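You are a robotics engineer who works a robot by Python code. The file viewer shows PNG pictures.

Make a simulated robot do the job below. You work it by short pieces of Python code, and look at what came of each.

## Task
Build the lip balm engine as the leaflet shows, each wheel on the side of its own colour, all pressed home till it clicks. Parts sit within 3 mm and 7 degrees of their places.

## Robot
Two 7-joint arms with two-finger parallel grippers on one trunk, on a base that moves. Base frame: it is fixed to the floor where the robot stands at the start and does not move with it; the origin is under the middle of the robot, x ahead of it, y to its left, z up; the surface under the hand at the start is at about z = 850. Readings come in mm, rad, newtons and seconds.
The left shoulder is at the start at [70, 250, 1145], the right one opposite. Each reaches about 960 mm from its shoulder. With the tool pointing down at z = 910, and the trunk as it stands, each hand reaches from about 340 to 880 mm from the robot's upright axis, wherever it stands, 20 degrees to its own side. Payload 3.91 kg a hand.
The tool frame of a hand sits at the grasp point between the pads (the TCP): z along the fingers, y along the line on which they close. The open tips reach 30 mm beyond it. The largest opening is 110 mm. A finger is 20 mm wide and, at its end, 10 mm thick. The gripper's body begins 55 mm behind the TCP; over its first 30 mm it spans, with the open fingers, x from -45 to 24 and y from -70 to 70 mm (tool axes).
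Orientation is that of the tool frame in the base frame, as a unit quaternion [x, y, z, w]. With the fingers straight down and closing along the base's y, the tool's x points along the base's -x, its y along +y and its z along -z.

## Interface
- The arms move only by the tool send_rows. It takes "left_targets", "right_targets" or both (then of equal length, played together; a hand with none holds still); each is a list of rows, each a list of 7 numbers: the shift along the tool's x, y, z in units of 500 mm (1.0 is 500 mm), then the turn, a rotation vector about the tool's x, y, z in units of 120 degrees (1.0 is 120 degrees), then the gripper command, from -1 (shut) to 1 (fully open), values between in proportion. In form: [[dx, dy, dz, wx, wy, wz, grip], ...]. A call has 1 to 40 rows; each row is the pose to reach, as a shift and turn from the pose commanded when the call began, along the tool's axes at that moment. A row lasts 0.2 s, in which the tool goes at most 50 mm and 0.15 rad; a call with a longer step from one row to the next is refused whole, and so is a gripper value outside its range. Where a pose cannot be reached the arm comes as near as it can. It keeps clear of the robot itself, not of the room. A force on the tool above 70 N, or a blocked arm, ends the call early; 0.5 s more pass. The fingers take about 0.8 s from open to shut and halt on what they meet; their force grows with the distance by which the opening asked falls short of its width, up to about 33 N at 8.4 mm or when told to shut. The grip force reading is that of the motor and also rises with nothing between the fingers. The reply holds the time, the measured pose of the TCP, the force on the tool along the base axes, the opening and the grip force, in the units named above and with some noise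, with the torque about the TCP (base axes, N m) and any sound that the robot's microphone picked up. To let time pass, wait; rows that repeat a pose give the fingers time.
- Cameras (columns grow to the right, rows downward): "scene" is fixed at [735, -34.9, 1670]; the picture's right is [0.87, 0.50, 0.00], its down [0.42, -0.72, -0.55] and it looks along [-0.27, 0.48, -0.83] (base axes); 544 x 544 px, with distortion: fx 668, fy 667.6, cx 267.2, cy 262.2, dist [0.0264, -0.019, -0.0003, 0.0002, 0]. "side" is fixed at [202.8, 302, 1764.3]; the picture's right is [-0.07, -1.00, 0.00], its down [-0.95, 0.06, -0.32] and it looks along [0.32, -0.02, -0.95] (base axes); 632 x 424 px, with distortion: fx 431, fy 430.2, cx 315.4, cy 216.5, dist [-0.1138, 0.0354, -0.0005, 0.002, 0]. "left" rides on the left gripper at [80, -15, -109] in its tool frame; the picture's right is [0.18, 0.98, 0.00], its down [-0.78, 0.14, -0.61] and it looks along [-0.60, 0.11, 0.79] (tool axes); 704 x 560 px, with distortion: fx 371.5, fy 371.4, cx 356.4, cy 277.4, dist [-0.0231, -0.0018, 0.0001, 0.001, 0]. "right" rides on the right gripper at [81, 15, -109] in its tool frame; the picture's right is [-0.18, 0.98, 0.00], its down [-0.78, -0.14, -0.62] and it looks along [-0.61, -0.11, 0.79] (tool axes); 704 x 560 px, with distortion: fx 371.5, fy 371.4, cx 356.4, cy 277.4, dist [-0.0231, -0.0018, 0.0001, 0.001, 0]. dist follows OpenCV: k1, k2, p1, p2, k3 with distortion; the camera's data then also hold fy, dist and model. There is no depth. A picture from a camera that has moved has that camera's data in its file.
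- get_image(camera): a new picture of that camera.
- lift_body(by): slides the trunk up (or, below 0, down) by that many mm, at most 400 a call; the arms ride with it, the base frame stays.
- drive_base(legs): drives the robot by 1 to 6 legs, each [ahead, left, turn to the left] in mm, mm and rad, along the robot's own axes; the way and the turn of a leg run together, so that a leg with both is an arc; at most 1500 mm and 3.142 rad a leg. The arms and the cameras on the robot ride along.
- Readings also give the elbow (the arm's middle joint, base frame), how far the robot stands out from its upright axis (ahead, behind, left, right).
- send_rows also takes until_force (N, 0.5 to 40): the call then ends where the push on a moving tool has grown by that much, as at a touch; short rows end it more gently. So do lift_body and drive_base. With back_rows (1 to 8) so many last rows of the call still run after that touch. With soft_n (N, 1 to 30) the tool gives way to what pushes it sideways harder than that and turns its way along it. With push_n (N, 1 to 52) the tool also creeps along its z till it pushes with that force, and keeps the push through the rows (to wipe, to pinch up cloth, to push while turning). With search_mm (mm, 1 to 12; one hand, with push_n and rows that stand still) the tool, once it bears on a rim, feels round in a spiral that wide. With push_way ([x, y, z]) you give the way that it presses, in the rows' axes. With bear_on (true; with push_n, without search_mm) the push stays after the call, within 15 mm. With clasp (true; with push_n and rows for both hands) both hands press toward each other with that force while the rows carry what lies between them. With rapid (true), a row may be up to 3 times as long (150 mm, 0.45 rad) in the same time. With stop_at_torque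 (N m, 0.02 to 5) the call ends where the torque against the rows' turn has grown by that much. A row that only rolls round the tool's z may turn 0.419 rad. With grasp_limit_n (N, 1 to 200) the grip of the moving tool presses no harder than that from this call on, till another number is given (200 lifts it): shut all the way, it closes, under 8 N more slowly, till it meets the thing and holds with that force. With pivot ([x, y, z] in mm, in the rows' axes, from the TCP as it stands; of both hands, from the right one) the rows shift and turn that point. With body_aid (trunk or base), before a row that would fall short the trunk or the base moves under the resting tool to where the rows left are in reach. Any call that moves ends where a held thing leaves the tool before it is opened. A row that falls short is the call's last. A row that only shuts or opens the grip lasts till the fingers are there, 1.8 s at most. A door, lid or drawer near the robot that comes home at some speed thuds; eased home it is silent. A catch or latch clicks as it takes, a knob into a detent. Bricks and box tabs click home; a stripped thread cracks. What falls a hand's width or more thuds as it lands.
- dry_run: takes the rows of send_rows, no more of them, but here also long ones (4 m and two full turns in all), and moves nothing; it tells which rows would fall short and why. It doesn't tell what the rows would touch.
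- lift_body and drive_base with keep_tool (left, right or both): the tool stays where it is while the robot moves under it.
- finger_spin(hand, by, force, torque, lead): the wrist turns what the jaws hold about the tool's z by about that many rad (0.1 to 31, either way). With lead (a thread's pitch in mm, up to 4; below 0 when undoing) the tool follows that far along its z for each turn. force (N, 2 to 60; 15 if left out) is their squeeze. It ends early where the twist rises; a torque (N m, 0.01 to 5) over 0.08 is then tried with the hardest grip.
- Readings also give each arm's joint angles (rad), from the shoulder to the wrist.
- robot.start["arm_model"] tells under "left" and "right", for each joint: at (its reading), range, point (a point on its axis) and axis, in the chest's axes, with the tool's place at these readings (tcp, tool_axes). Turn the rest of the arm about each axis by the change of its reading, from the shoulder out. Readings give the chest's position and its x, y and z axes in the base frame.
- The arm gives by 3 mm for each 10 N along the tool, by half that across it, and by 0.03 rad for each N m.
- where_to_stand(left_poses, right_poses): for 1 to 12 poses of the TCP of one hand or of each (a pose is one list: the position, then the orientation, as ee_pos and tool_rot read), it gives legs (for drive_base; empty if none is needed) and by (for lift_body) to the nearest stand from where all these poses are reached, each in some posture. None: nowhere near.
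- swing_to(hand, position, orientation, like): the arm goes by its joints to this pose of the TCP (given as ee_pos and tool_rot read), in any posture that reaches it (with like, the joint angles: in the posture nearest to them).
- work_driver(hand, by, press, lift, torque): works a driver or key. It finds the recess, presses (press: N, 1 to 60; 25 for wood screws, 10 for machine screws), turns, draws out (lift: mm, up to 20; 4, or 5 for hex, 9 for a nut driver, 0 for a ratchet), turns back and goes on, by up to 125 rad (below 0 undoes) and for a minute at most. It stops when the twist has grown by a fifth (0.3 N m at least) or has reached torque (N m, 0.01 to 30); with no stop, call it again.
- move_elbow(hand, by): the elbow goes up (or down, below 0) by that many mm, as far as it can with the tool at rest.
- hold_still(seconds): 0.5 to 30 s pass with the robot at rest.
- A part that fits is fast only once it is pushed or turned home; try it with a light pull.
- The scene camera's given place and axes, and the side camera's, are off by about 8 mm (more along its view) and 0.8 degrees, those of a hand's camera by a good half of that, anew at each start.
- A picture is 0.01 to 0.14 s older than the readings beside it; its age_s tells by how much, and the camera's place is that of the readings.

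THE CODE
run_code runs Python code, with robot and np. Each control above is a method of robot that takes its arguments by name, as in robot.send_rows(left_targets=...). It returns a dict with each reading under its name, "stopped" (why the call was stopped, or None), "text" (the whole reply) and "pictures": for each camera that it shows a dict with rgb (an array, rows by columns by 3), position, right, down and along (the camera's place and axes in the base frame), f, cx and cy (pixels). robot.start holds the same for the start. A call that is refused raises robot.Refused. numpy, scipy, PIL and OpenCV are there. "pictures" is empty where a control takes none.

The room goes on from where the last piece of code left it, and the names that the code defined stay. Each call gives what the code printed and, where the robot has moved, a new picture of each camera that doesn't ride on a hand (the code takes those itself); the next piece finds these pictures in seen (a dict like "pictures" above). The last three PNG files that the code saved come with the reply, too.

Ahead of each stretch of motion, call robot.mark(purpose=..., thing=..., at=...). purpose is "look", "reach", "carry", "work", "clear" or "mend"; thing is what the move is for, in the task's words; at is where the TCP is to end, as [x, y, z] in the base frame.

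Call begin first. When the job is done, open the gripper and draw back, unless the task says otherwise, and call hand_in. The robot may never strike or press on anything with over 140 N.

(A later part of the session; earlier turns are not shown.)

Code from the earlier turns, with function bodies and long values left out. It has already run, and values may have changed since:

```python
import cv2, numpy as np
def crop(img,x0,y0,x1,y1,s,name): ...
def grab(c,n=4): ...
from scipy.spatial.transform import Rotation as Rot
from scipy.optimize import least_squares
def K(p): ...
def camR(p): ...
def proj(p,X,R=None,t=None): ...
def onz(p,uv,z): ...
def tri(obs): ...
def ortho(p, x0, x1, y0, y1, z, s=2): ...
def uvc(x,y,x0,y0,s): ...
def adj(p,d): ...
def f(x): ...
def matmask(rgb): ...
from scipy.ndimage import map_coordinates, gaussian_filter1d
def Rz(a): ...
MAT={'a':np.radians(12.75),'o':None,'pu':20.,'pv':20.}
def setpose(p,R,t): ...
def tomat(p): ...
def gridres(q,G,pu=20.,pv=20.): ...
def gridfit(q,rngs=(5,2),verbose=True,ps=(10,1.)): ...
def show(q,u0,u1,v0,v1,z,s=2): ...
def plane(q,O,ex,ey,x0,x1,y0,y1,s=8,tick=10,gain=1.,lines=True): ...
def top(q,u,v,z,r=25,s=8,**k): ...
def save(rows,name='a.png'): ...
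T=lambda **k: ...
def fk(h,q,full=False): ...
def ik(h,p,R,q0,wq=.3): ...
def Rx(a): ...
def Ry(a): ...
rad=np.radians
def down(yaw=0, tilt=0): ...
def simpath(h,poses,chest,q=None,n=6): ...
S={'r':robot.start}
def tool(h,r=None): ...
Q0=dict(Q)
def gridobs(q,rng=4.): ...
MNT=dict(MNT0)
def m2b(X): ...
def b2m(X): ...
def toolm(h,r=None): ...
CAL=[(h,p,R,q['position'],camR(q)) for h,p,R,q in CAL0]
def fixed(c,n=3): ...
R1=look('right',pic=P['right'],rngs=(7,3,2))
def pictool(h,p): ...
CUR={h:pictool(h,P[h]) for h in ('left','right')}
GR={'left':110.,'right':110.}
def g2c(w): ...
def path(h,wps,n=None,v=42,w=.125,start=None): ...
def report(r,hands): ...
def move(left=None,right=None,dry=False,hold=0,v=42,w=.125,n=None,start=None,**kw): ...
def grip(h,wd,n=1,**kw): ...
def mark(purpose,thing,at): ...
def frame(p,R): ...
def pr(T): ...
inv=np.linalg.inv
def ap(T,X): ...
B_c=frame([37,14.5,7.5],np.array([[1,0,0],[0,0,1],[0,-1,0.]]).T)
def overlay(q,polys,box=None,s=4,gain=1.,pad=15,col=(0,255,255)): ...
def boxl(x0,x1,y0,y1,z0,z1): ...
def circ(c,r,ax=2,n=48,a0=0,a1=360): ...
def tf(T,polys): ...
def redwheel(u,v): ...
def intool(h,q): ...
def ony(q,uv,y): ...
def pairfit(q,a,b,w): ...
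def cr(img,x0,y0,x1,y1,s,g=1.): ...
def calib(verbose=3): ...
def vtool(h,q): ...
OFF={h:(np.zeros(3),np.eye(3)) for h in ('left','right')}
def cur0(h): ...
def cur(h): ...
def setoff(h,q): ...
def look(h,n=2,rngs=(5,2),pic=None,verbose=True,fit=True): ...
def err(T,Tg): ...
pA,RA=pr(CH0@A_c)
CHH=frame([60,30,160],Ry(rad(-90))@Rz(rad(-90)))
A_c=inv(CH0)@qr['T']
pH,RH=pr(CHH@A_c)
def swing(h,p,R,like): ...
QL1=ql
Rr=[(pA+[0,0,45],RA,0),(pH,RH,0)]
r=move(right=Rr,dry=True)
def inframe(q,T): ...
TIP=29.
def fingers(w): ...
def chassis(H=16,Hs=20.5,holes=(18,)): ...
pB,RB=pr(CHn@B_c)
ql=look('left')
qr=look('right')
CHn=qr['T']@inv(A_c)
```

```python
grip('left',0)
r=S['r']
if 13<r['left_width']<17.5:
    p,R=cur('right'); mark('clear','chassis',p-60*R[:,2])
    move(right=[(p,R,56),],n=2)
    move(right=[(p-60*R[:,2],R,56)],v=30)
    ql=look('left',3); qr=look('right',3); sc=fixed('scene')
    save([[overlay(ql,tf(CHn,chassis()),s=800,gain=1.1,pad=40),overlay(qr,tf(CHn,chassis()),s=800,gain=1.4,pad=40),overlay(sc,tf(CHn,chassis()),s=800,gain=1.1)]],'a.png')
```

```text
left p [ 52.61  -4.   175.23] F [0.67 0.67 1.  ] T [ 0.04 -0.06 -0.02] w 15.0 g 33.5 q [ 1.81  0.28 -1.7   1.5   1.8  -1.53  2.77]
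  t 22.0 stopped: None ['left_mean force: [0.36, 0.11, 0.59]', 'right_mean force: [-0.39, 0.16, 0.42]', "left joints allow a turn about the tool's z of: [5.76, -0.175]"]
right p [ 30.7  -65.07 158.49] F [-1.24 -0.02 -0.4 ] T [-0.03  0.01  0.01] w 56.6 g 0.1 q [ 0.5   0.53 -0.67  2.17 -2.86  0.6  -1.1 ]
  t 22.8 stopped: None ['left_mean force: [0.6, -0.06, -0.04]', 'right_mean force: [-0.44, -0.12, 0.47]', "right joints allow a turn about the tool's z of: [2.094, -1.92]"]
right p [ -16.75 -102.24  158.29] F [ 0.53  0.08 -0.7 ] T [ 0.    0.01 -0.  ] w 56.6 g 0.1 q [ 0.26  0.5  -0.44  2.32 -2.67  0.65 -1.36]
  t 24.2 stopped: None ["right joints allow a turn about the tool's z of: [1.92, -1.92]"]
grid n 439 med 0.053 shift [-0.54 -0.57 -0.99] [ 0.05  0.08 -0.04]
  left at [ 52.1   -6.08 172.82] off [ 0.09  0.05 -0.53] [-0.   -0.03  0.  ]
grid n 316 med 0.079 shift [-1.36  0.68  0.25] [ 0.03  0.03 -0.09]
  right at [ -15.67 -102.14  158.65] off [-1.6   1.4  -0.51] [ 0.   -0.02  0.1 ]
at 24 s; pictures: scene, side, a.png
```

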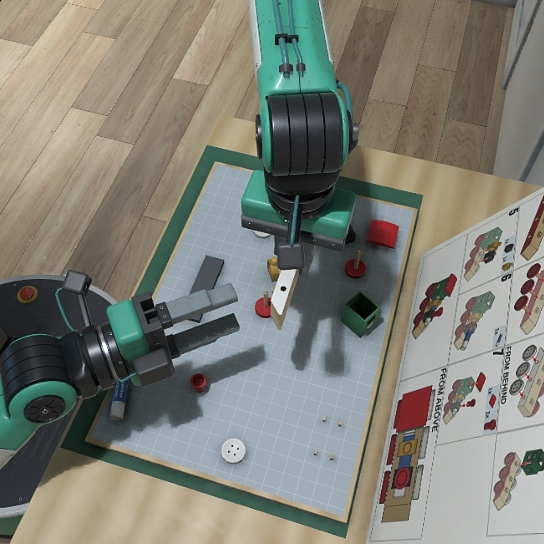

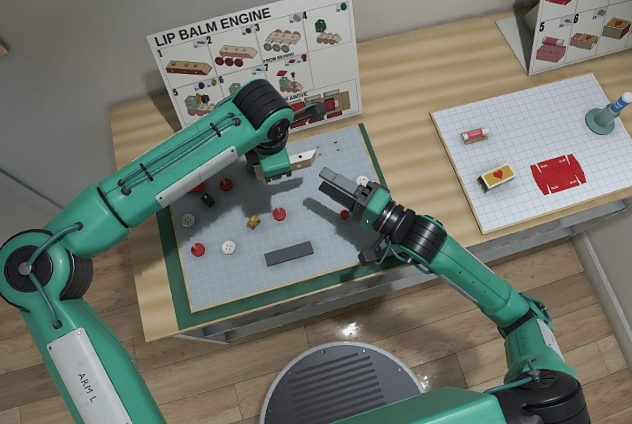

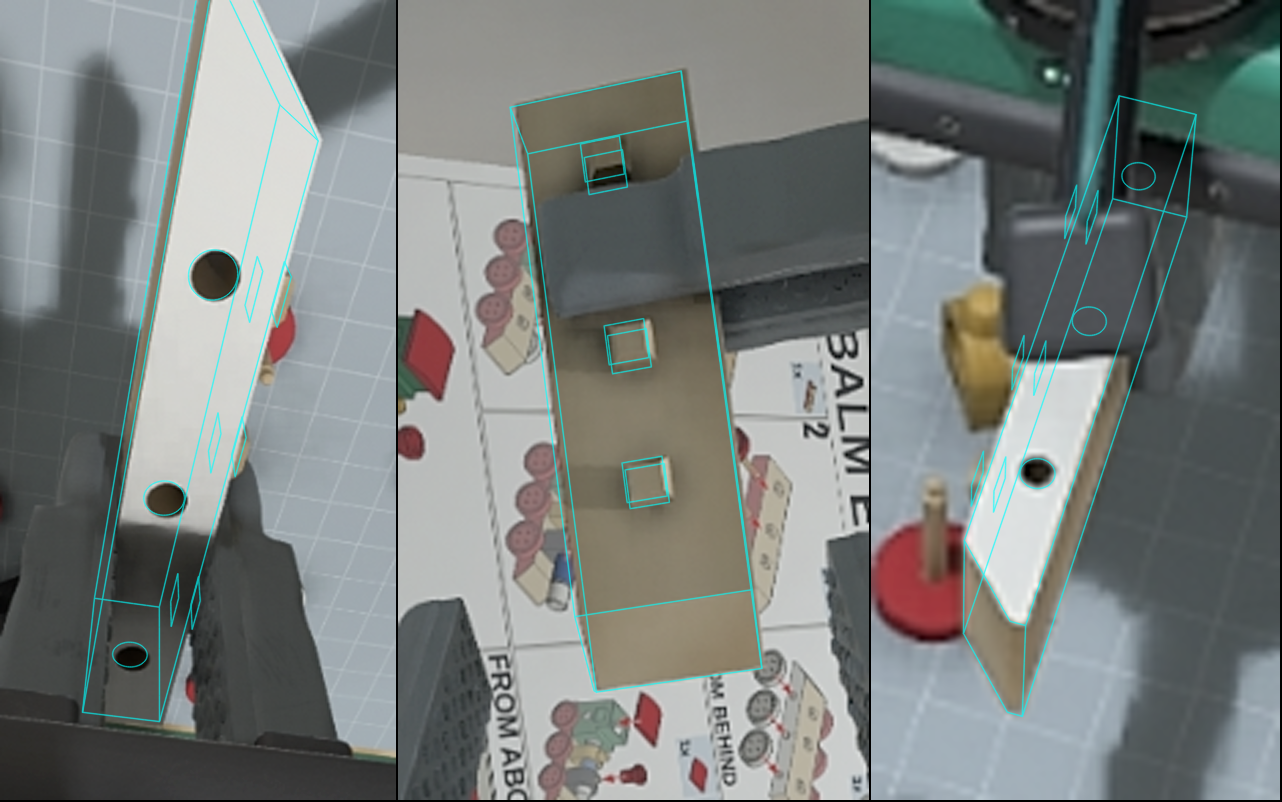

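```python
def seg(a,b,step=2.):
    a=np.array(a,float);b=np.array(b,float); return np.linspace(a,b,max(3,int(np.linalg.norm(b-a)/step)+1))
def edgefit(model,x0,views,sig,rngs=(4,2,1.5),thr=4,verbose=True):
    # model(x,i,q)-> list of polylines (world); views: list of cams
    x=np.array(x0,float); x0=x.copy(); sig=np.array(sig,float)
    ims=[cv2.GaussianBlur(q['rgb'].astype(np.float32),(0,0),.5) for q in views]
    for rg in rngs:
        OB=[]
        for i,q in enumerate(views):
            pls=model(x,i,q); uv=[proj(q,p) for p in pls]
            t=np.vstack([np.gradient(u,axis=0) for u in uv]); uv=np.vstack(uv)
            nrm=np.c_[-t[:,1],t[:,0]]/(np.linalg.norm(t,axis=1)[:,None]+1e-9)
            o=np.arange(-rg-.5,rg+.51,.25); pts=uv[:,None]+nrm[:,None]*o[None,:,None]
            H,W=ims[i].shape[:2]; ok=(uv[:,0]>rg+2)&(uv[:,1]>rg+2)&(uv[:,0]<W-rg-3)&(uv[:,1]<H-rg-3)
            v=np.stack([map_coordinates(ims[i][...,c],[pts[...,1],pts[...,0]],order=3,mode='nearest') for c in range(3)],-1)
            g=np.linalg.norm(np.gradient(v,.25,axis=1),axis=2)
            j=np.argmax(g[:,1:-1],1)+1; k=np.arange(len(j)); a,b,c=g[k,j-1],g[k,j],g[k,j+1]
            ok&=(b>thr)&(b>=a)&(b>=c)
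            dd=o[j]+.25*.5*(a-c)/(a-2*b+c-1e-9)
            OB.append((uv+nrm*np.where(ok,dd,0)[:,None],nrm,ok))
        def rs(x): return [(((proj(q,np.vstack(model(x,i,q)))-OB[i][0])*OB[i][1]).sum(1))[OB[i][2]] for i,q in enumerate(views)]
        s=least_squares(lambda x:np.r_[np.concatenate(rs(x))/.3,(x-x0)/sig],x,loss='cauchy' if rg<3 else 'soft_l1',x_scale=np.minimum(sig,1)); x=s.x
    if verbose: print('fit',x,[(len(r),round(float(np.median(abs(r))),2)) if len(r) else 0 for r in rs(x)])
    return x
def dT(x,c=(0,0,0)):
    R=Rot.from_rotvec(rad(np.array(x[3:6],float))).as_matrix(); return frame(np.array(x[:3])+c-R@np.array(c,float),R)
def m_ch(x,i,q):
    H=16+x[6]; zh=7+x[7]; W=18+x[8]; rh=3.3+x[9]; pt=36+x[10]; x0=x[11]
    holes=[circ([54+k*pt,W,zh],rh,1,24) for k in (-1,0,1)]
    if i==0: o=holes+[seg([55,W,0],[115,W,0]),seg([70,-W,0],[115,-W,0]),seg([68,W,H],[106,W,H]),seg([x0,W,2],[x0,W,14])]
    if i==1: o=[seg([3,-W,H],[105,-W,H]),seg([55,W,H],[105,W,H]),seg([3,W,H],[20,W,H]),seg([x0,-16,H],[x0,16,H])]
    if i==2: o=holes[2:]+[seg([72,W,0],[118,W,0]),seg([72,-W,0],[118,-W,0]),seg([72,W,H],[106,W,H])]
    return tf(CHn@dT(x,(54,0,7)),o)
x=edgefit(m_ch,np.zeros(12),[ql,qr,sc],[2,2,2,2,2,2,.5,.5,.5,.5,.2,.5])
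CHf=CHn@dT(x,(54,0,7)); ZH=7+x[7]
INL=inv(ql['T'])@CHf; print(err(inv(INL),B_c))
def sil(q,c,r,z0,z1,n=12):
    d=np.array(c[:2])-q['position'][:2]; d/=np.linalg.norm(d); nn=np.array([-d[1],d[0]])
    return [np.linspace([*(c[:2]+s*r*nn),z0],[*(c[:2]+s*r*nn),z1],n) for s in (-1,1)]
def azim(q,c): return np.degrees(np.arctan2(c[1]-q['position'][1],c[0]-q['position'][0]))
def m_red(x,i,q):
    a=azim(q,x); return sil(q,x[:2],3+x[2],12,40,25)+[circ([x[0],x[1],7.3+x[4]],14.9+x[3],2,30,a-85,a+85)]
def sees(q,X):
    uv=proj(q,np.array(X,float)); return uv.round()
RED={1:[13.9,8.7],2:[-14.8,201.6],3:[117.5,107.9]}
V={1:[Q0['scene'],Q0['left'],Q0['right'],R1,QL1],2:[Q0['scene'],Q0['left'],R1,QL1],3:[Q0['scene'],Q0['left'],R1,qr]}
for k in RED:
    RED[k]=edgefit(m_red,[*RED[k],0,0,0],V[k],[2,2,.3,.3,.5],rngs=(2,1.5))[:2]
save([[overlay(q,m_red([*RED[k],0,0,0],0,q),s=280,pad=6) for q in V[k]] for k in RED])
```

```text
fit [ 0.07  0.97  0.42 -0.14  0.2  -0.31  0.12  0.06  0.01 -0.02  0.02  0.  ] [(154, 0.09), (101, 0.15), (91, 0.14)]
[-0.89 -0.39  0.26  0.06 -0.41  0.34]
fit [13.8   8.63 -0.02 -0.01 -0.17] [(76, 0.11), (80, 0.21), (77, 0.1), (80, 0.25), (81, 0.11)]
fit [-14.81 201.69   0.07   0.12  -0.58] [(78, 0.12), (81, 0.06), (81, 0.12), (77, 0.11)]
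fit [117.5  107.66  -0.06  -0.21   0.1 ] [(78, 0.1), (79, 0.12), (78, 0.1), (77, 0.1)]
at 24 s; pictures: a.png
```

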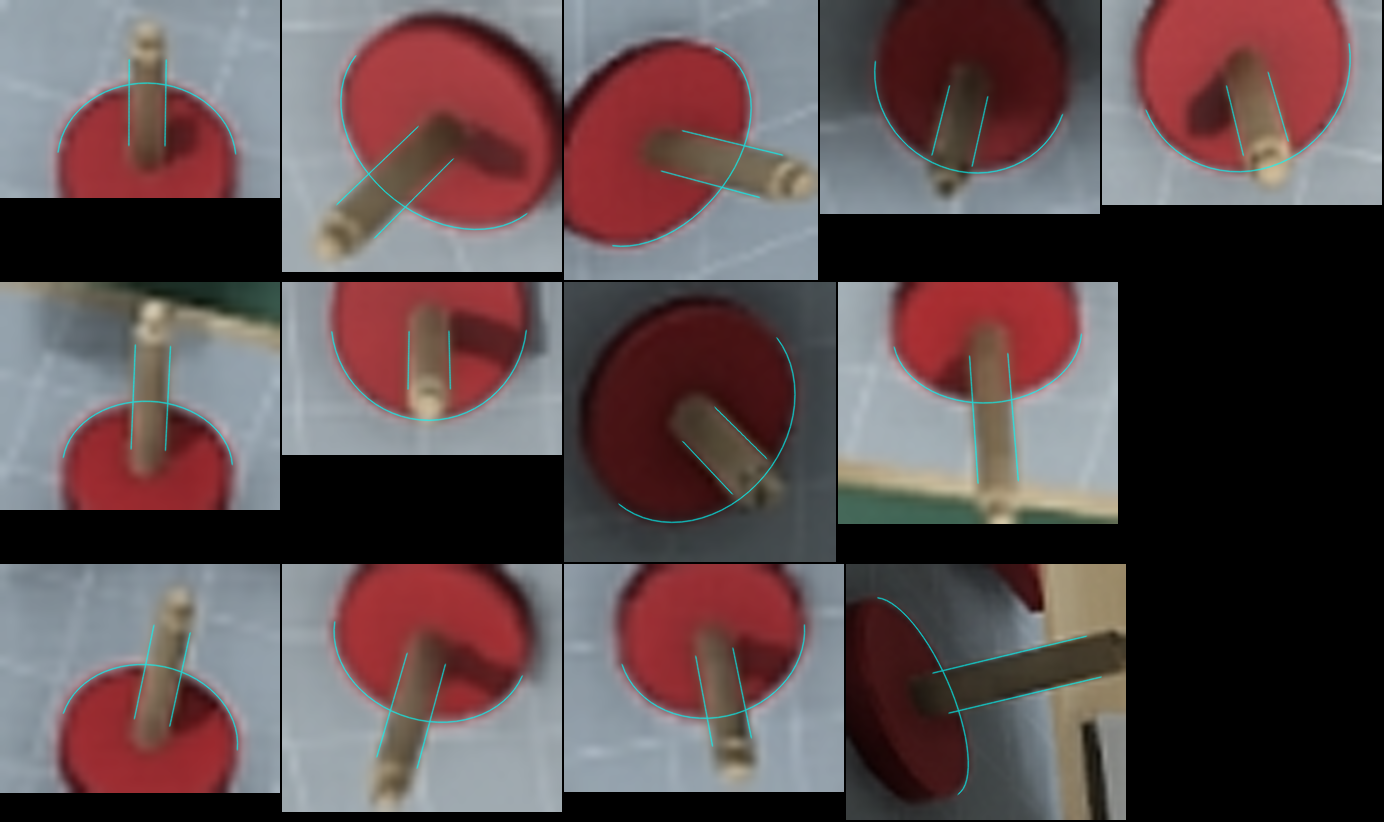

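```python
def side_pose(uv,xh,zf,yaw):
    R=Rz(rad(yaw))@np.array([[-1,0,0],[0,0,1],[0,1,0.]]).T
    return frame(np.array([uv[0],uv[1],zf])-R@[xh,-18,ZH],R)
def Lw(T,g=0): return (*pr(T@inv(INL)),g)
def holeerr(q,k,xh):
    T=q['T']@INL; p=ap(T,[xh,-18,ZH]); ax=T[:3,1]
    print('  hole-axle',p[:2]-RED[k],'face z',round(p[2],2),'lean deg',np.degrees(ax[:2])); return T
W=[Lw(side_pose(RED[3],54,80,45)),Lw(side_pose(RED[3],54,54,45))]
mark('carry','chassis onto the axle of the first red wheel',W[-1][0])
move(left=W)
ql=look('left'); T_=holeerr(ql,3,54); qr=look('right'); sc=fixed('scene')
def chk(T,k,views,s=650):
    save([[overlay(q,tf(T,chassis())+m_red([*RED[k],0,0,0],0,q),s=s,gain=1.2,pad=10) for q in views]])
chk(T_,3,[ql,qr,sc])
```

```text
left p [127.33 120.84  85.85] F [0.12 0.08 0.  ] T [ 0.01 -0.02  0.  ] w 15.0 g 33.4 q [ 1.65  0.46 -1.72  1.38  1.67 -1.47  1.69]
  t 26.5 stopped: None ["left joints allow a turn about the tool's z of: [4.538, -1.222]"]
grid n 173 med 0.041 shift [-0.09  0.4   0.61] [-0.06 -0.04 -0.02]
  left at [125.75 121.5   84.96] off [0.08 0.33 0.04] [-0.06 -0.07 -0.01]
  hole-axle [-1.89  2.22] face z 53.85 lean deg [ 0.08 -0.08]
grid n 338 med 0.08 shift [ 3.17 -1.6  -1.79] [-0.03  0.04  0.11]
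  right at [ -15.47 -101.45  158.46] off [ 1.54  0.07 -2.42] [-0.03  0.02  0.21]
at 26 s; pictures: scene, side, a.png
```

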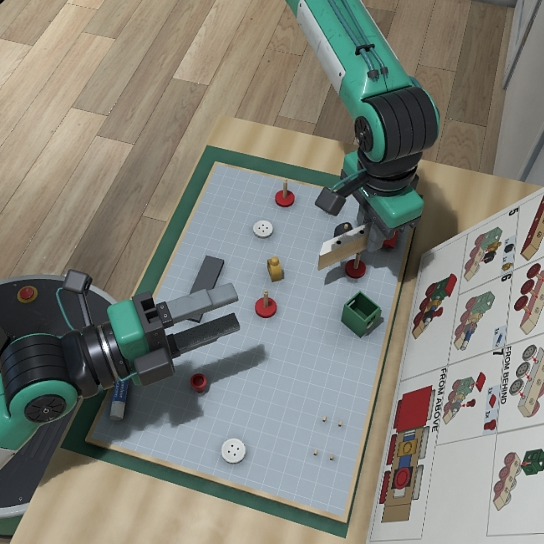

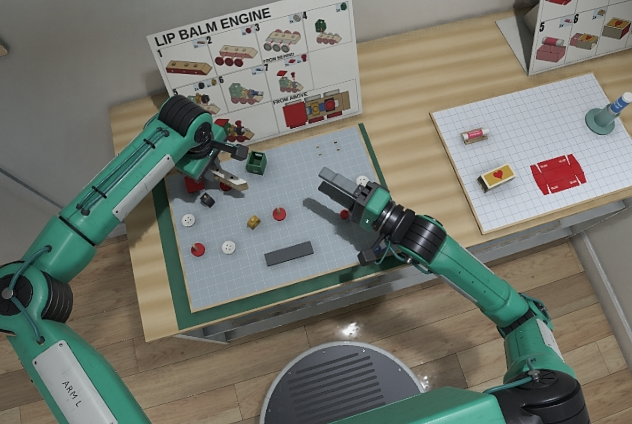

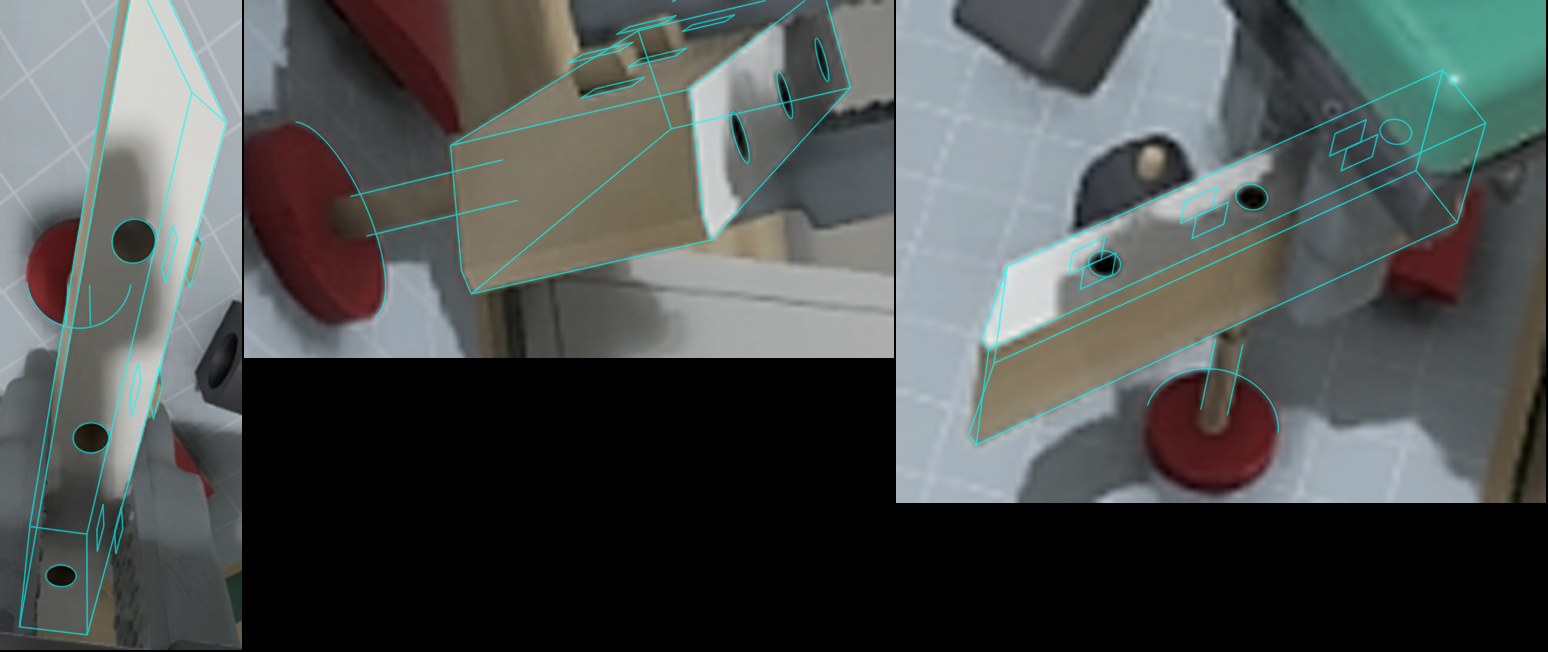

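```python
EST={'left':pr(ql['T']),'right':pr(qr['T'])}
def cur(h): return EST[h]
def setoff(h,q):
    vp,vR=pr(vtool(h,q)); p,R=cur0(h); OFF[h]=(vp-p,vR@R.T); EST[h]=(vp,vR)
def look(h,n=2,rngs=(5,2),pic=None,verbose=True,fit=True):
    p=pic or grab(h,n); CUR[h]=pictool(h,p); tp,tR=cur0(h)
    q=setpose(p,tR@MNT[h][1],tp+tR@MNT[h][0])
    try:
        if fit:
            g=gridfit(q,rngs,False,ps=(2,.3))
            if len(g['G'])>25:
                q=g; setoff(h,q)
                if len(g['G'])>80: CAL.append((h,*CUR[h],q['position'],camR(q)))
    except Exception as e: print('no grid',e)
    q['T']=vtool(h,q)
    if verbose: print(' ',h,'n',len(q.get('G',[])),'at',q['T'][:3,3],'off',OFF[h][0],np.degrees(Rot.from_matrix(OFF[h][1]).as_rotvec()))
    return q
def move(left=None,right=None,dry=False,hold=0,v=42,w=.125,n=None,start=None,**kw):
    W={h:x for h,x in (('left',left),('right',right)) if x}
    n=n or max(path(h,x,None,v,w,start) for h,x in W.items())
    a={}
    for h,x in W.items():
        rows=path(h,x,n,v,w,start); a[h+'_targets']=rows+[rows[-1]]*min(hold,40-n)
    if dry:
        r=robot.dry_run(**a); print(n,r['text']); return r
    r=robot.send_rows(**a,**kw)
    for h in W:
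        row=np.array(a[h+'_targets'][-1]); GR[h]=(row[6]+1)*55; p0,R0=EST[h]
        if r['stopped'] or 'push_n' in kw: CUR[h]=tool(h,r); EST[h]=cur0(h)
        else: EST[h]=(p0+R0@row[:3]*500/MAT['s'],R0@Rot.from_rotvec(row[3:6]*rad(120)).as_matrix())
    report(r,W); return r
def rel(h,d,**kw):
    p,R=cur(h); return move(**{h:[(p+d,R)]},**kw)
move(left=[Lw(side_pose(RED[3],54,50,45))],n=2)
ql=look('left'); T_=holeerr(ql,3,54)
```

```text
left p [127.68 119.25  81.11] F [-0.44  0.31 -0.3 ] T [ 0.   -0.03 -0.01] w 15.0 g 33.1 q [ 1.65  0.46 -1.72  1.36  1.67 -1.47  1.68]
  t 27.2 stopped: None ["left joints allow a turn about the tool's z of: [4.538, -1.222]"]
  left n 173 at [128.4  118.88  81.23] off [ 1.02  0.56 -1.05] [-0.02 -0.04  0.01]
  hole-axle [ 0.65 -0.32] face z 50.12 lean deg [ 0.12 -0.09]
at 27 s; pictures: scene, side
```

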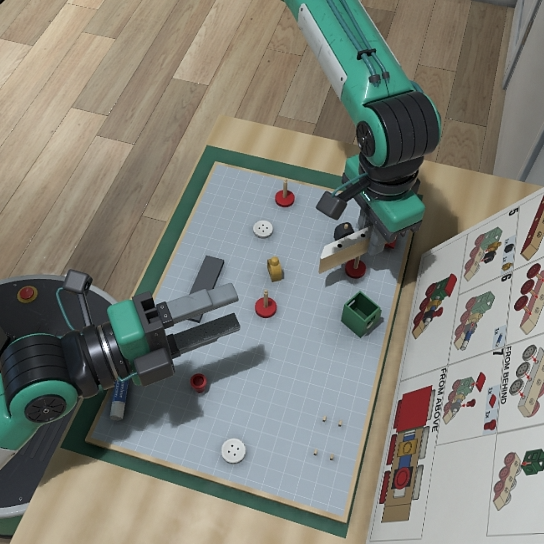

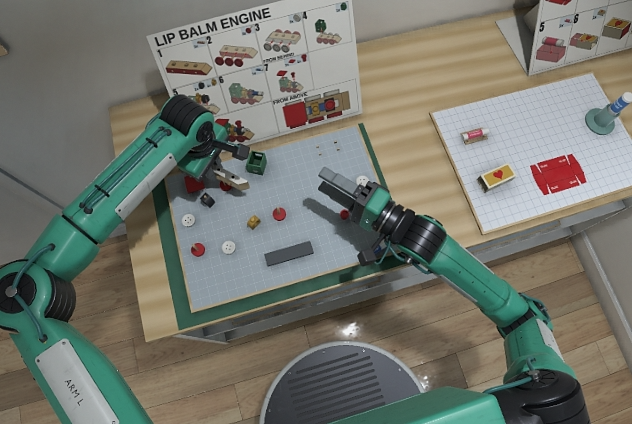

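```python
move(left=[Lw(side_pose(RED[3]+[.1,-.05],54,48.5,45)),Lw(side_pose(RED[3]+[.1,-.05],54,38,45))],v=2.5,until_force=4)
ql=look('left'); T_=holeerr(ql,3,54); qr=look('right'); sc=fixed('scene'); chk(T_,3,[ql,qr,sc])
```

```text
left p [127.78 119.2   69.11] F [ 0.08 -0.12 -0.8 ] T [ 0.03 -0.01  0.01] w 15.0 g 32.7 q [ 1.64  0.46 -1.74  1.37  1.66 -1.43  1.69]
  t 29.1 stopped: None ["left joints allow a turn about the tool's z of: [4.538, -1.222]"]
  left n 161 at [127.63 118.64  68.7 ] off [ 0.54  0.59 -1.21] [-0.02 -0.    0.09]
  hole-axle [ 0.2  -0.73] face z 37.55 lean deg [-0.47  0.24]
  right n 332 at [ -15.44 -101.39  158.4 ] off [ 1.47  0.16 -2.47] [-0.03  0.02  0.21]
at 29 s; pictures: scene, side, a.png
```

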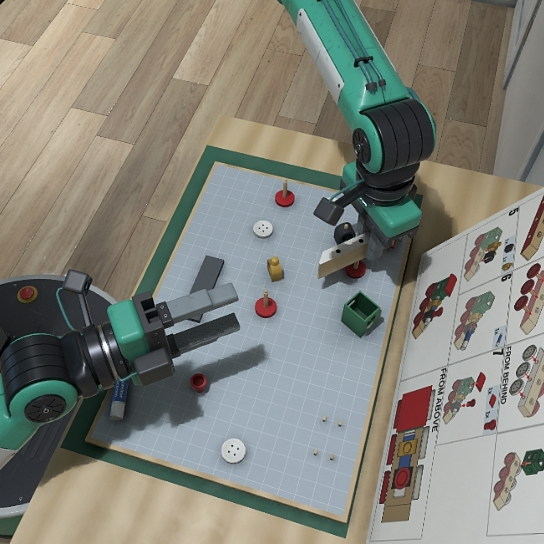

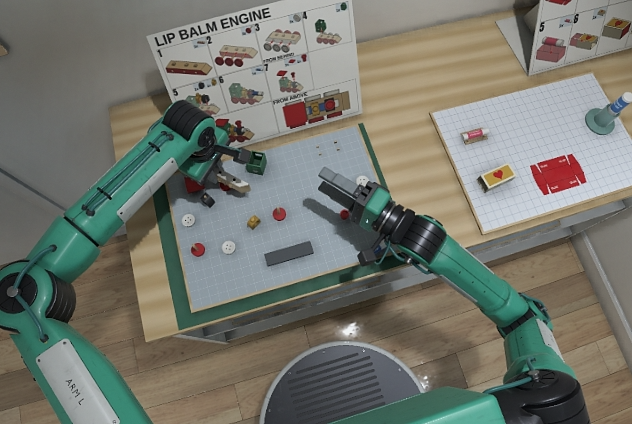

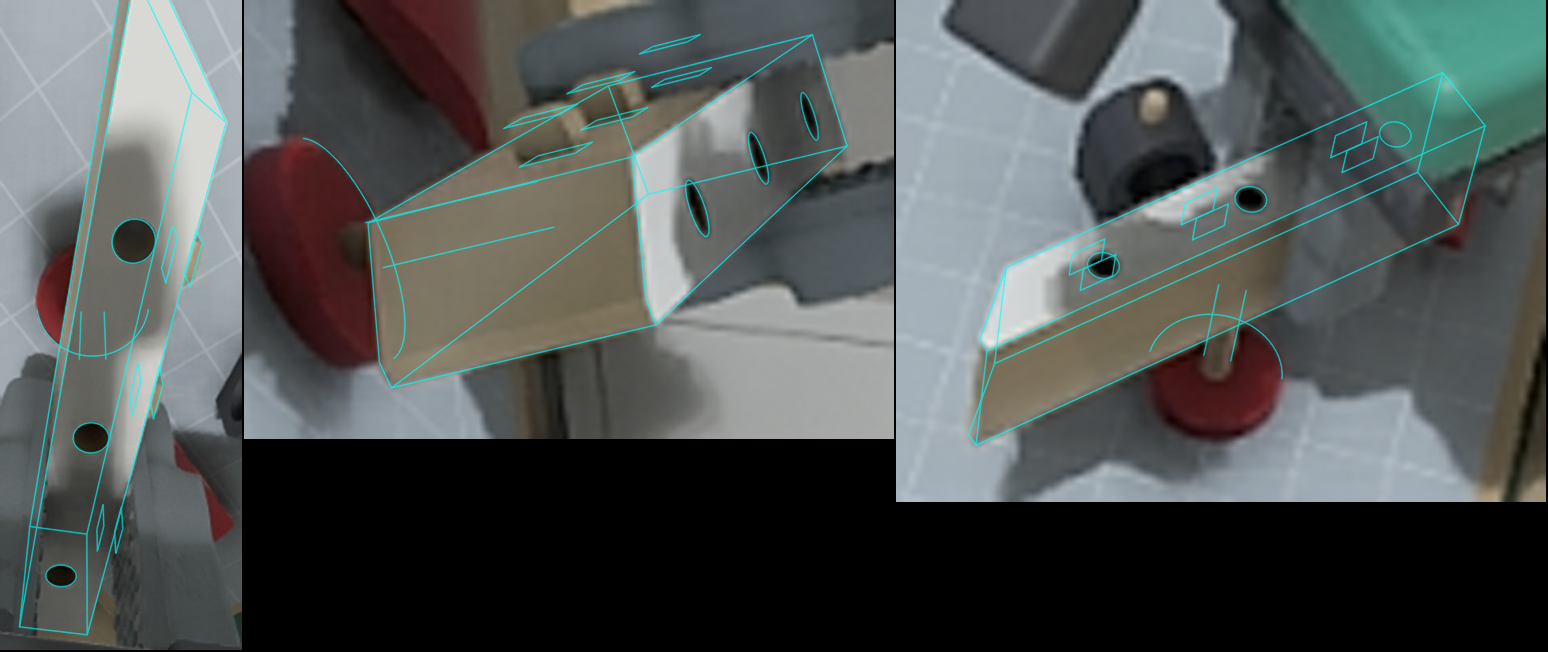

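```python
W=[Lw(side_pose(RED[3]+[.1,-.3],54,12,45))]
mark('work','first red wheel, pressed home in the chassis',Lw(side_pose(RED[3],54,7,45))[0])
r=move(left=W,v=5,until_force=6)
ql=look('left'); T_=holeerr(ql,3,54)
if not r['stopped']:
    r=move(left=[Lw(side_pose(RED[3]+[.1,-.3],54,3,45))],v=1.2,until_force=10,hold=2)
    ql=look('left'); T_=holeerr(ql,3,54)
qr=look('right'); sc=fixed('scene'); chk(T_,3,[ql,qr,sc])
```

```text
left p [127.78 118.95  43.11] F [ 0.02  0.1  -0.1 ] T [ 0.01 -0.03  0.03] w 15.0 g 33.2 q [ 1.6   0.45 -1.75  1.35  1.64 -1.42  1.68]
  t 31.2 stopped: None ["left joints allow a turn about the tool's z of: [4.538, -1.222]"]
  left n 148 at [128.31 119.6   42.36] off [ 0.8  -0.36 -1.17] [-0.1  -0.02  0.05]
  hole-axle [0.47 0.45] face z 11.26 lean deg [ 0.27 -0.18]
left p [127.78 118.95  34.11] F [0.01 0.51 8.3 ] T [-0.01  0.14  0.02] w 15.0 g 33.3 q [ 1.59  0.45 -1.75  1.36  1.63 -1.4   1.68]
  t 33.6 stopped: None ['left_mean force: [0.39, 0.34, 8.54]', 'right_mean force: [0.27, 0.1, -0.05]', "left joints allow a turn about the tool's z of: [4.538, -1.222]"]
  left n 142 at [127.74 118.54  38.67] off [ 1.52 -0.29  0.61] [-0.02 -0.09 -0.02]
  hole-axle [ 0.2  -0.92] face z 7.59 lean deg [-0.28  0.39]
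  right n 328 at [ -15.76 -101.55  158.37] off [ 1.48  0.14 -2.43] [-0.03  0.02  0.21]
at 34 s; pictures: scene, side, a.png
```

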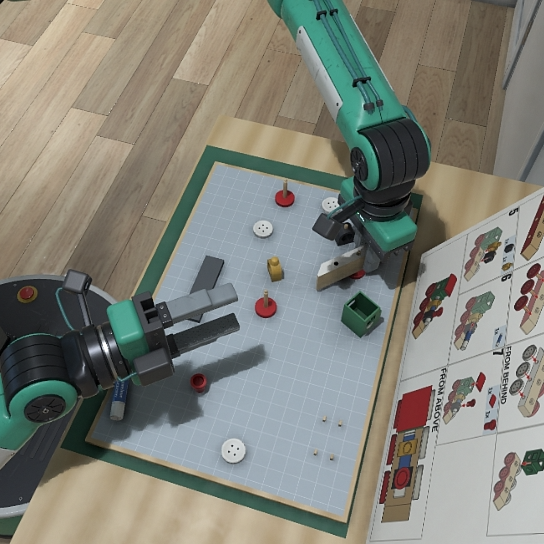

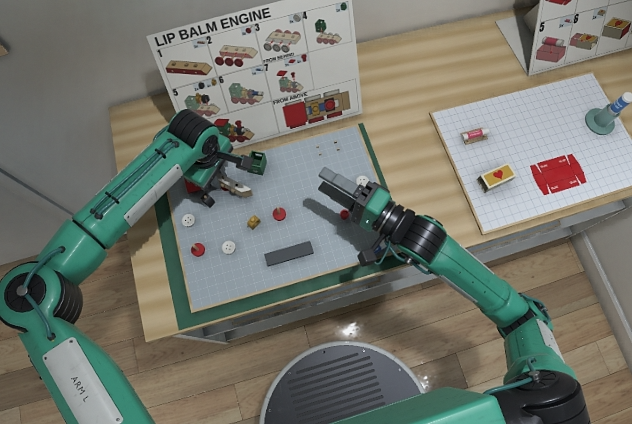

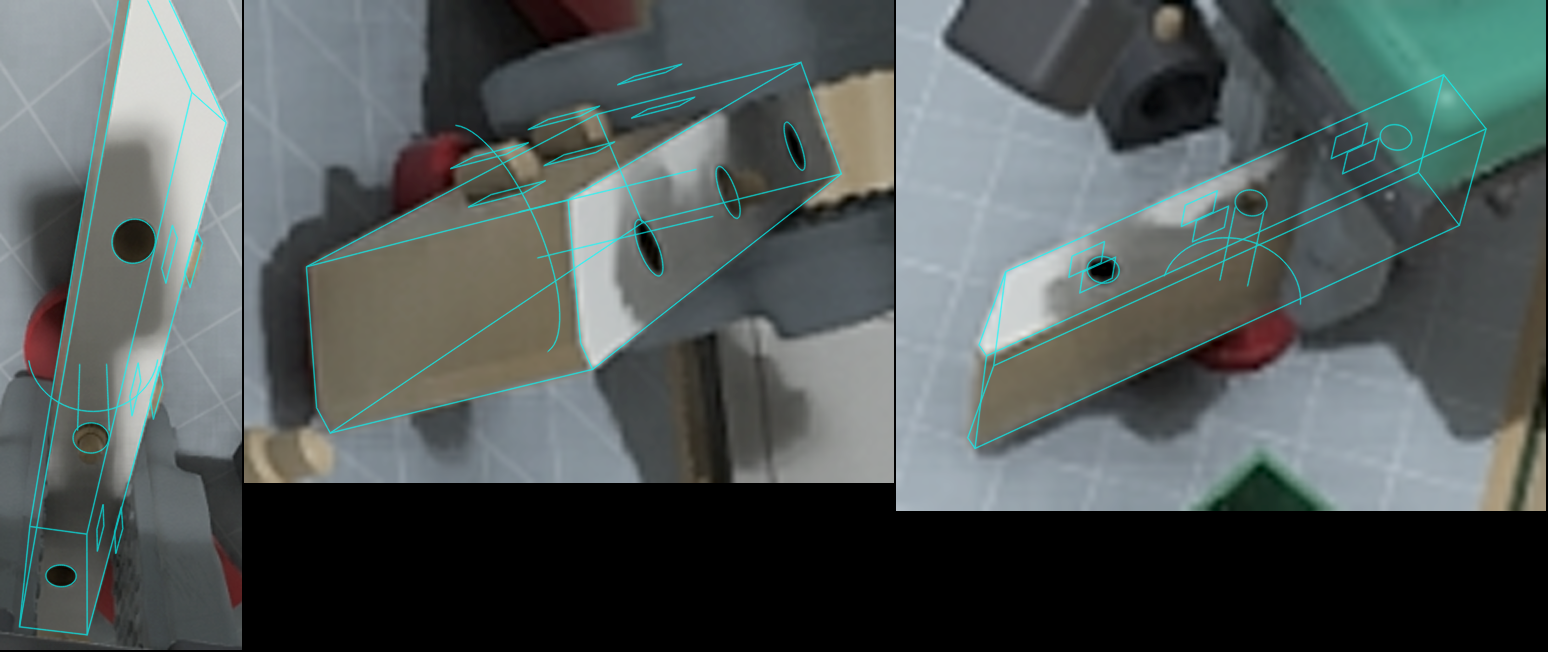

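```python
print(r['text'])
r=rel('left',[0,0,-5],v=1.2,hold=2)
ql=look('left'); T_=holeerr(ql,3,54); chk(T_,3,[ql])
```

```text
t: 33.6
left_ee_pos: [598.6, 499.6, 897.9]
left_tool_rot: [-0.482, 0.876, -0.005, -0.002]
left_ft_force: [-0.1, 0.5, 8.3]
left_mean force: [0.39, 0.34, 8.54]
left_wrist_torque: [-0.04, 0.13, 0.02]
left_width: 15.0
left_grasp_force: 33.3
left_joint angles: [1.592, 0.452, -1.749, 1.36, 1.628, -1.4, 1.681]
left_elbow: [296.7, 715.9, 1151.7]
right_ee_pos: [506.0, 250.3, 1015.7]
right_tool_rot: [0.225, 0.67, 0.671, 0.225]
right_ft_force: [0.2, 0.5, -0.3]
right_mean force: [0.27, 0.1, -0.05]
right_wrist_torque: [-0.04, -0.02, 0.0]
right_width: 56.6
right_grasp_force: 0.0
right_joint angles: [0.265, 0.501, -0.445, 2.314, -2.674, 0.656, -1.363]
right_elbow: [233.2, -163.7, 807.9]
left joints allow a turn about the tool's z of: [4.538, -1.222]
trunk travel left (down, up): [-580.0, 360.0]
robot x, y, heading: [-41.7, 218.9, 0.227]
stands out: [741.0, 290.0, 487.0, 515.0]
chest position: [-35.7, 220.5, 1144.5]
chest axes: [[0.975, 0.2222, -0.0029], [-0.2222, 0.975, 0.0002], [0.0029, 0.0004, 1.0]]
left p [127.74 118.54  33.67] F [-0.17  1.07 17.4 ] T [-0.09  0.2  -0.01] w 15.0 g 32.9 q [ 1.59  0.45 -1.75  1.35  1.63 -1.41  1.67]
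  t 35.5 stopped: None ['left_mean force: [-0.48, 1.24, 17.74]', 'right_mean force: [-0.27, -0.34, -0.69]', "left joints allow a turn about the tool's z of: [4.538, -1.222]"]
  left n 141 at [128.07 118.03  38.51] off [ 0.72 -0.37 -0.58] [-0.08 -0.08  0.06]
  hole-axle [ 0.4 -1.4] face z 7.46 lean deg [-0.03  0.35]
at 36 s; pictures: scene, side, a.png
```

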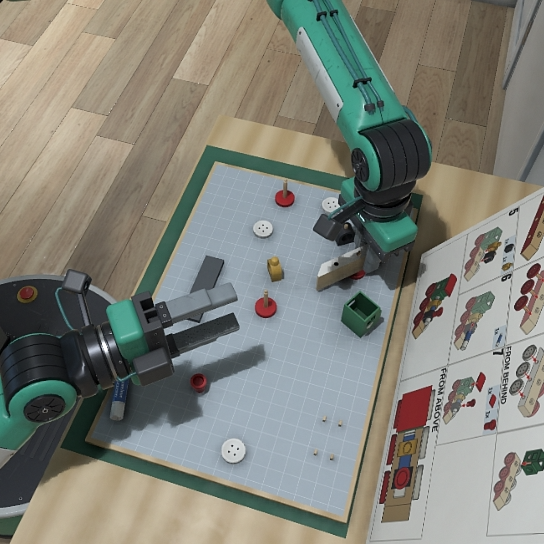

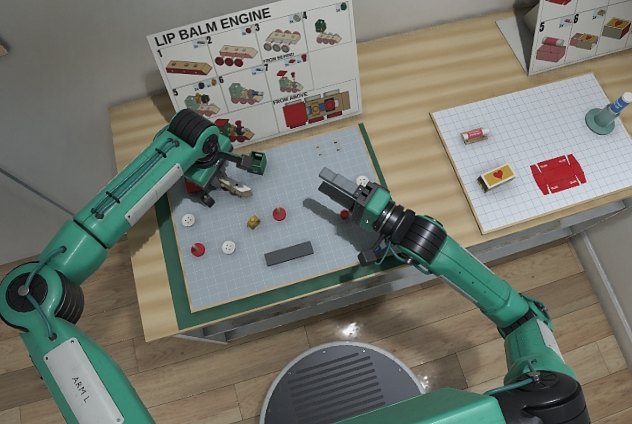

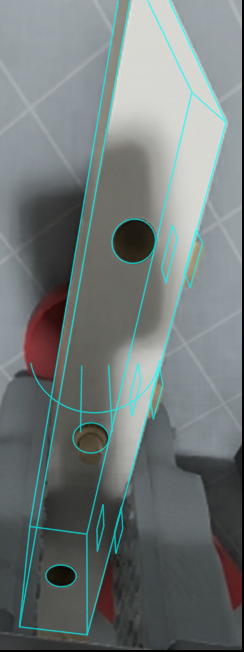

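```python
qr=look('right',4); ql=look('left',4)
def elev(q,c,x0=-18,x1=18,z0=-8,z1=54,s=12,**k):
    d=np.array(c[:2])-q['position'][:2]; d/=np.linalg.norm(d)
    return plane(q,[c[0],c[1],0],[d[1],-d[0],0],[0,0,1],x0,x1,z0,z1,s,tick=2,lines=k.pop('lines',True),**k)
print(sees(qr,[*RED[1],0]))
save([[elev(qr,RED[1],gain=1.5),elev(qr,RED[3],gain=2),cr(ql['rgb'],300,130,410,260,6,1.6)]])
```

```text
right n 330 at [ -16.22 -101.53  158.64] off [ 0.13  0.84 -1.08] [ 0.09 -0.03  0.1 ]
  left n 142 at [128.08 118.03  38.5 ] off [ 0.72 -0.37 -0.58] [-0.08 -0.08  0.06]
[ 47. 104.]
at 36 s; pictures: a.png
```

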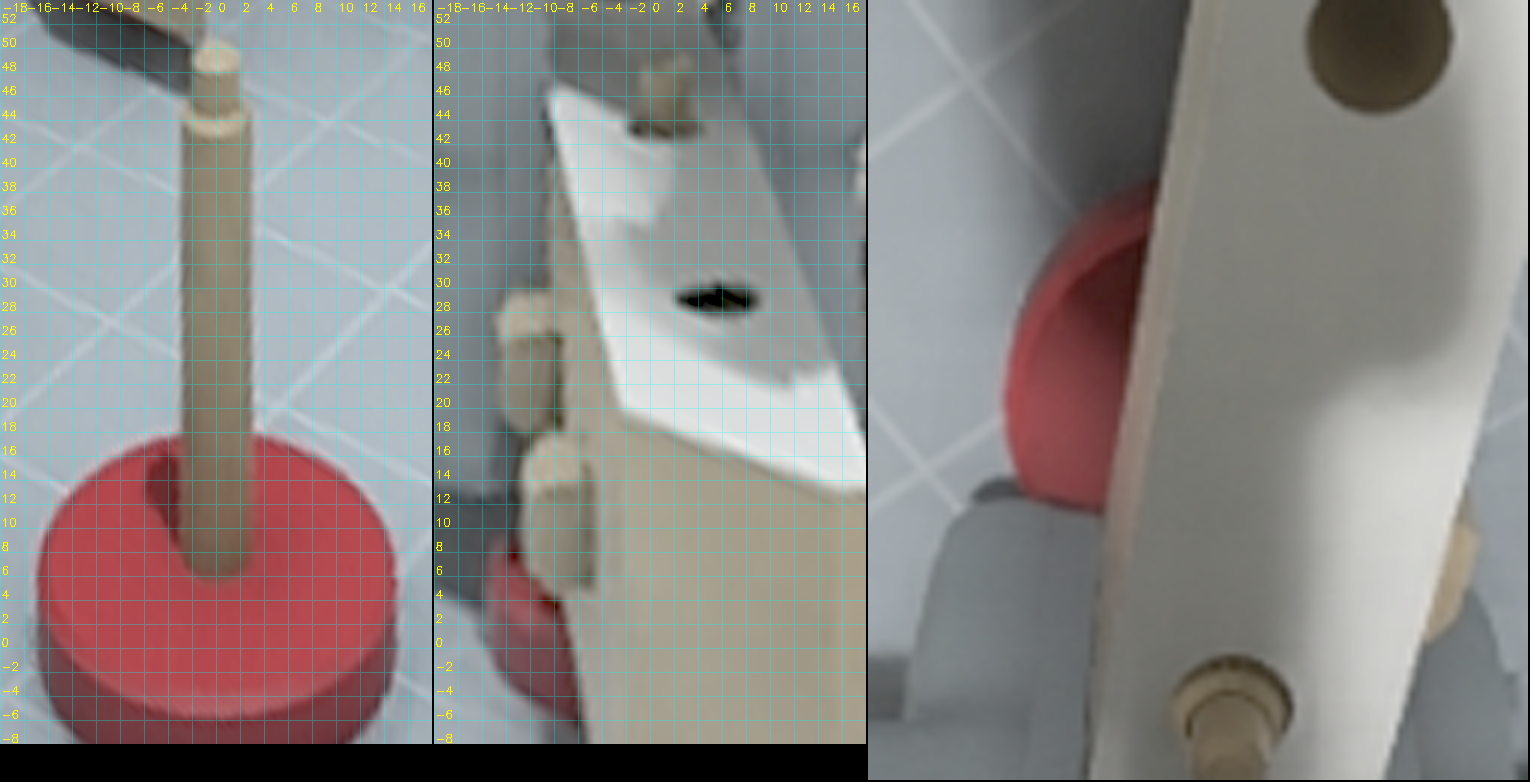

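```python
mark('work','first red wheel, light pull to try the fit',cur('left')[0]+[0,0,6])
r=rel('left',[0,0,15.5],v=8)
ql=look('left'); T_=holeerr(ql,3,54); qr=look('right'); sc=fixed('scene')
save([[elev(qr,RED[3],gain=2),cr(ql['rgb'],300,130,410,260,5,1.6),elev(sc,RED[3],gain=1.3)]])
```

```text
left p [128.08 118.03  54.  ] F [-0.65 -0.16 -0.4 ] T [ 0.01 -0.01  0.01] w 15.0 g 33.2 q [ 1.6   0.45 -1.74  1.36  1.63 -1.42  1.68]
  t 36.6 stopped: None ["left joints allow a turn about the tool's z of: [4.538, -1.222]"]
  left n 151 at [127.95 118.81  45.22] off [ 1.68 -0.89 -0.85] [-0.1  -0.14 -0.07]
  hole-axle [ 0.3  -0.44] face z 14.1 lean deg [-0.07  0.02]
  right n 327 at [ -15.54 -101.48  158.82] off [-0.45  0.67 -0.18] [-0.01 -0.06  0.11]
at 37 s; pictures: scene, side, a.png
```

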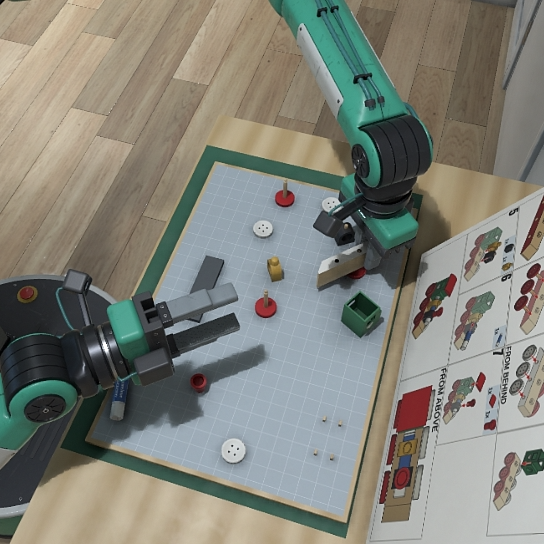

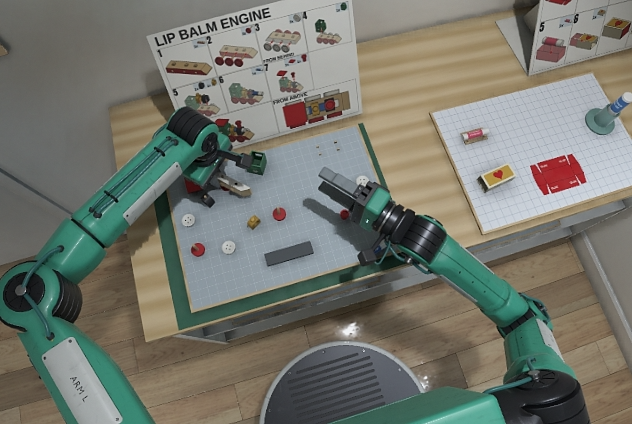

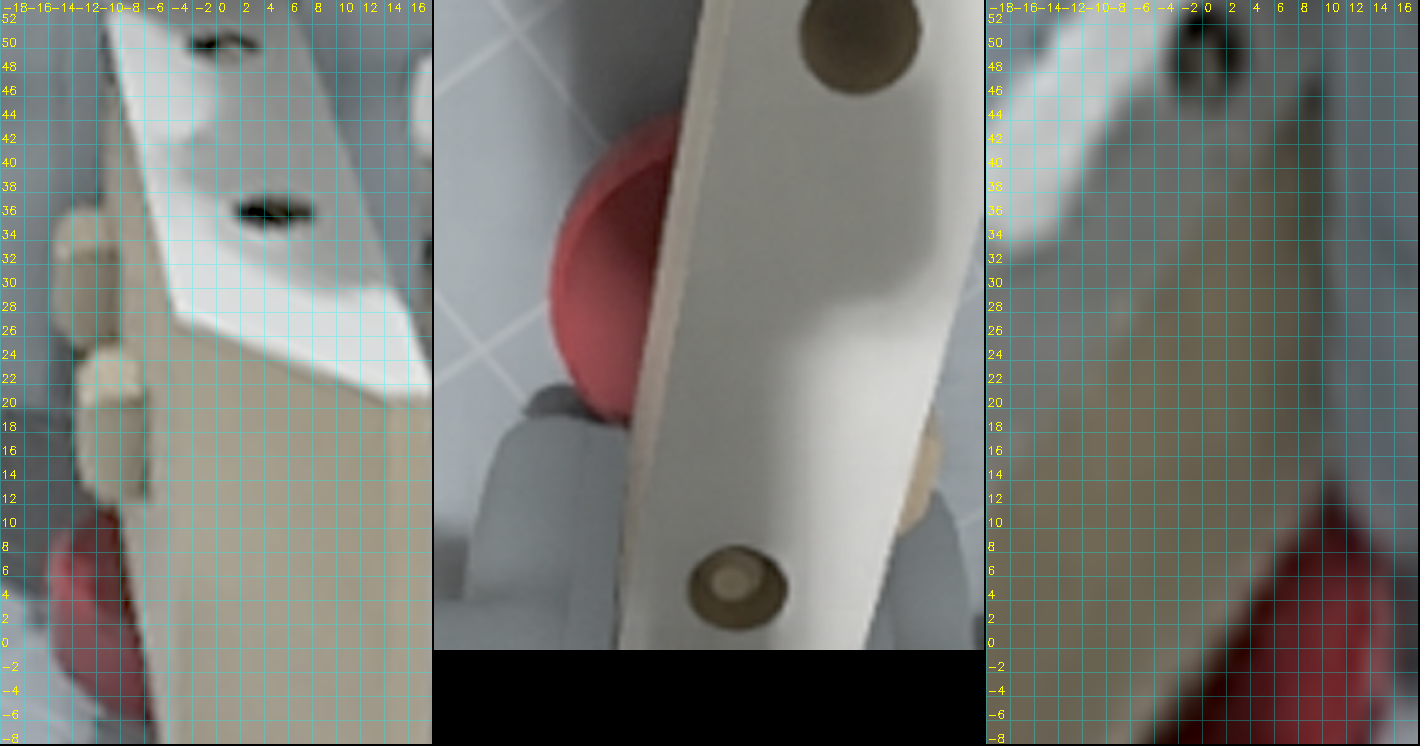

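```python
tg3=RED[1]+[36,0]
W=[Lw(side_pose(tg3+[4,4],54,13,85))]
r=move(left=W,v=18,dry=True)
if 'every row' in r['text']:
    mark('carry','first red wheel into the row of three',Lw(side_pose(tg3,54,13,85))[0])
    move(left=W,v=18)
    RED[3]=tg3
    ql=look('left'); T_=holeerr(ql,3,54); qr=look('right'); sc=fixed('scene'); save([[ql['rgb'],qr['rgb']]])
```

```text
9 every row is in reach
left p [54.15 28.05 44.11] F [-0.23 -0.56  0.8 ] T [ 0.03 -0.01  0.03] w 15.0 g 33.6 q [ 1.63  0.35 -1.77  1.55  1.62 -1.38  2.67]
  t 38.7 stopped: None ["left joints allow a turn about the tool's z of: [5.585, -0.349]"]
  left n 249 at [55.41 25.75 44.39] off [ 0.07  1.08 -0.94] [-0.01  0.   -0.01]
  hole-axle [5.37 1.74] face z 13.26 lean deg [-0.17 -0.07]
  right n 200 at [ -15.33 -101.57  158.24] off [-0.48  0.82 -0.19] [-0.04 -0.06  0.08]
at 39 s; pictures: scene, side, a.png
```

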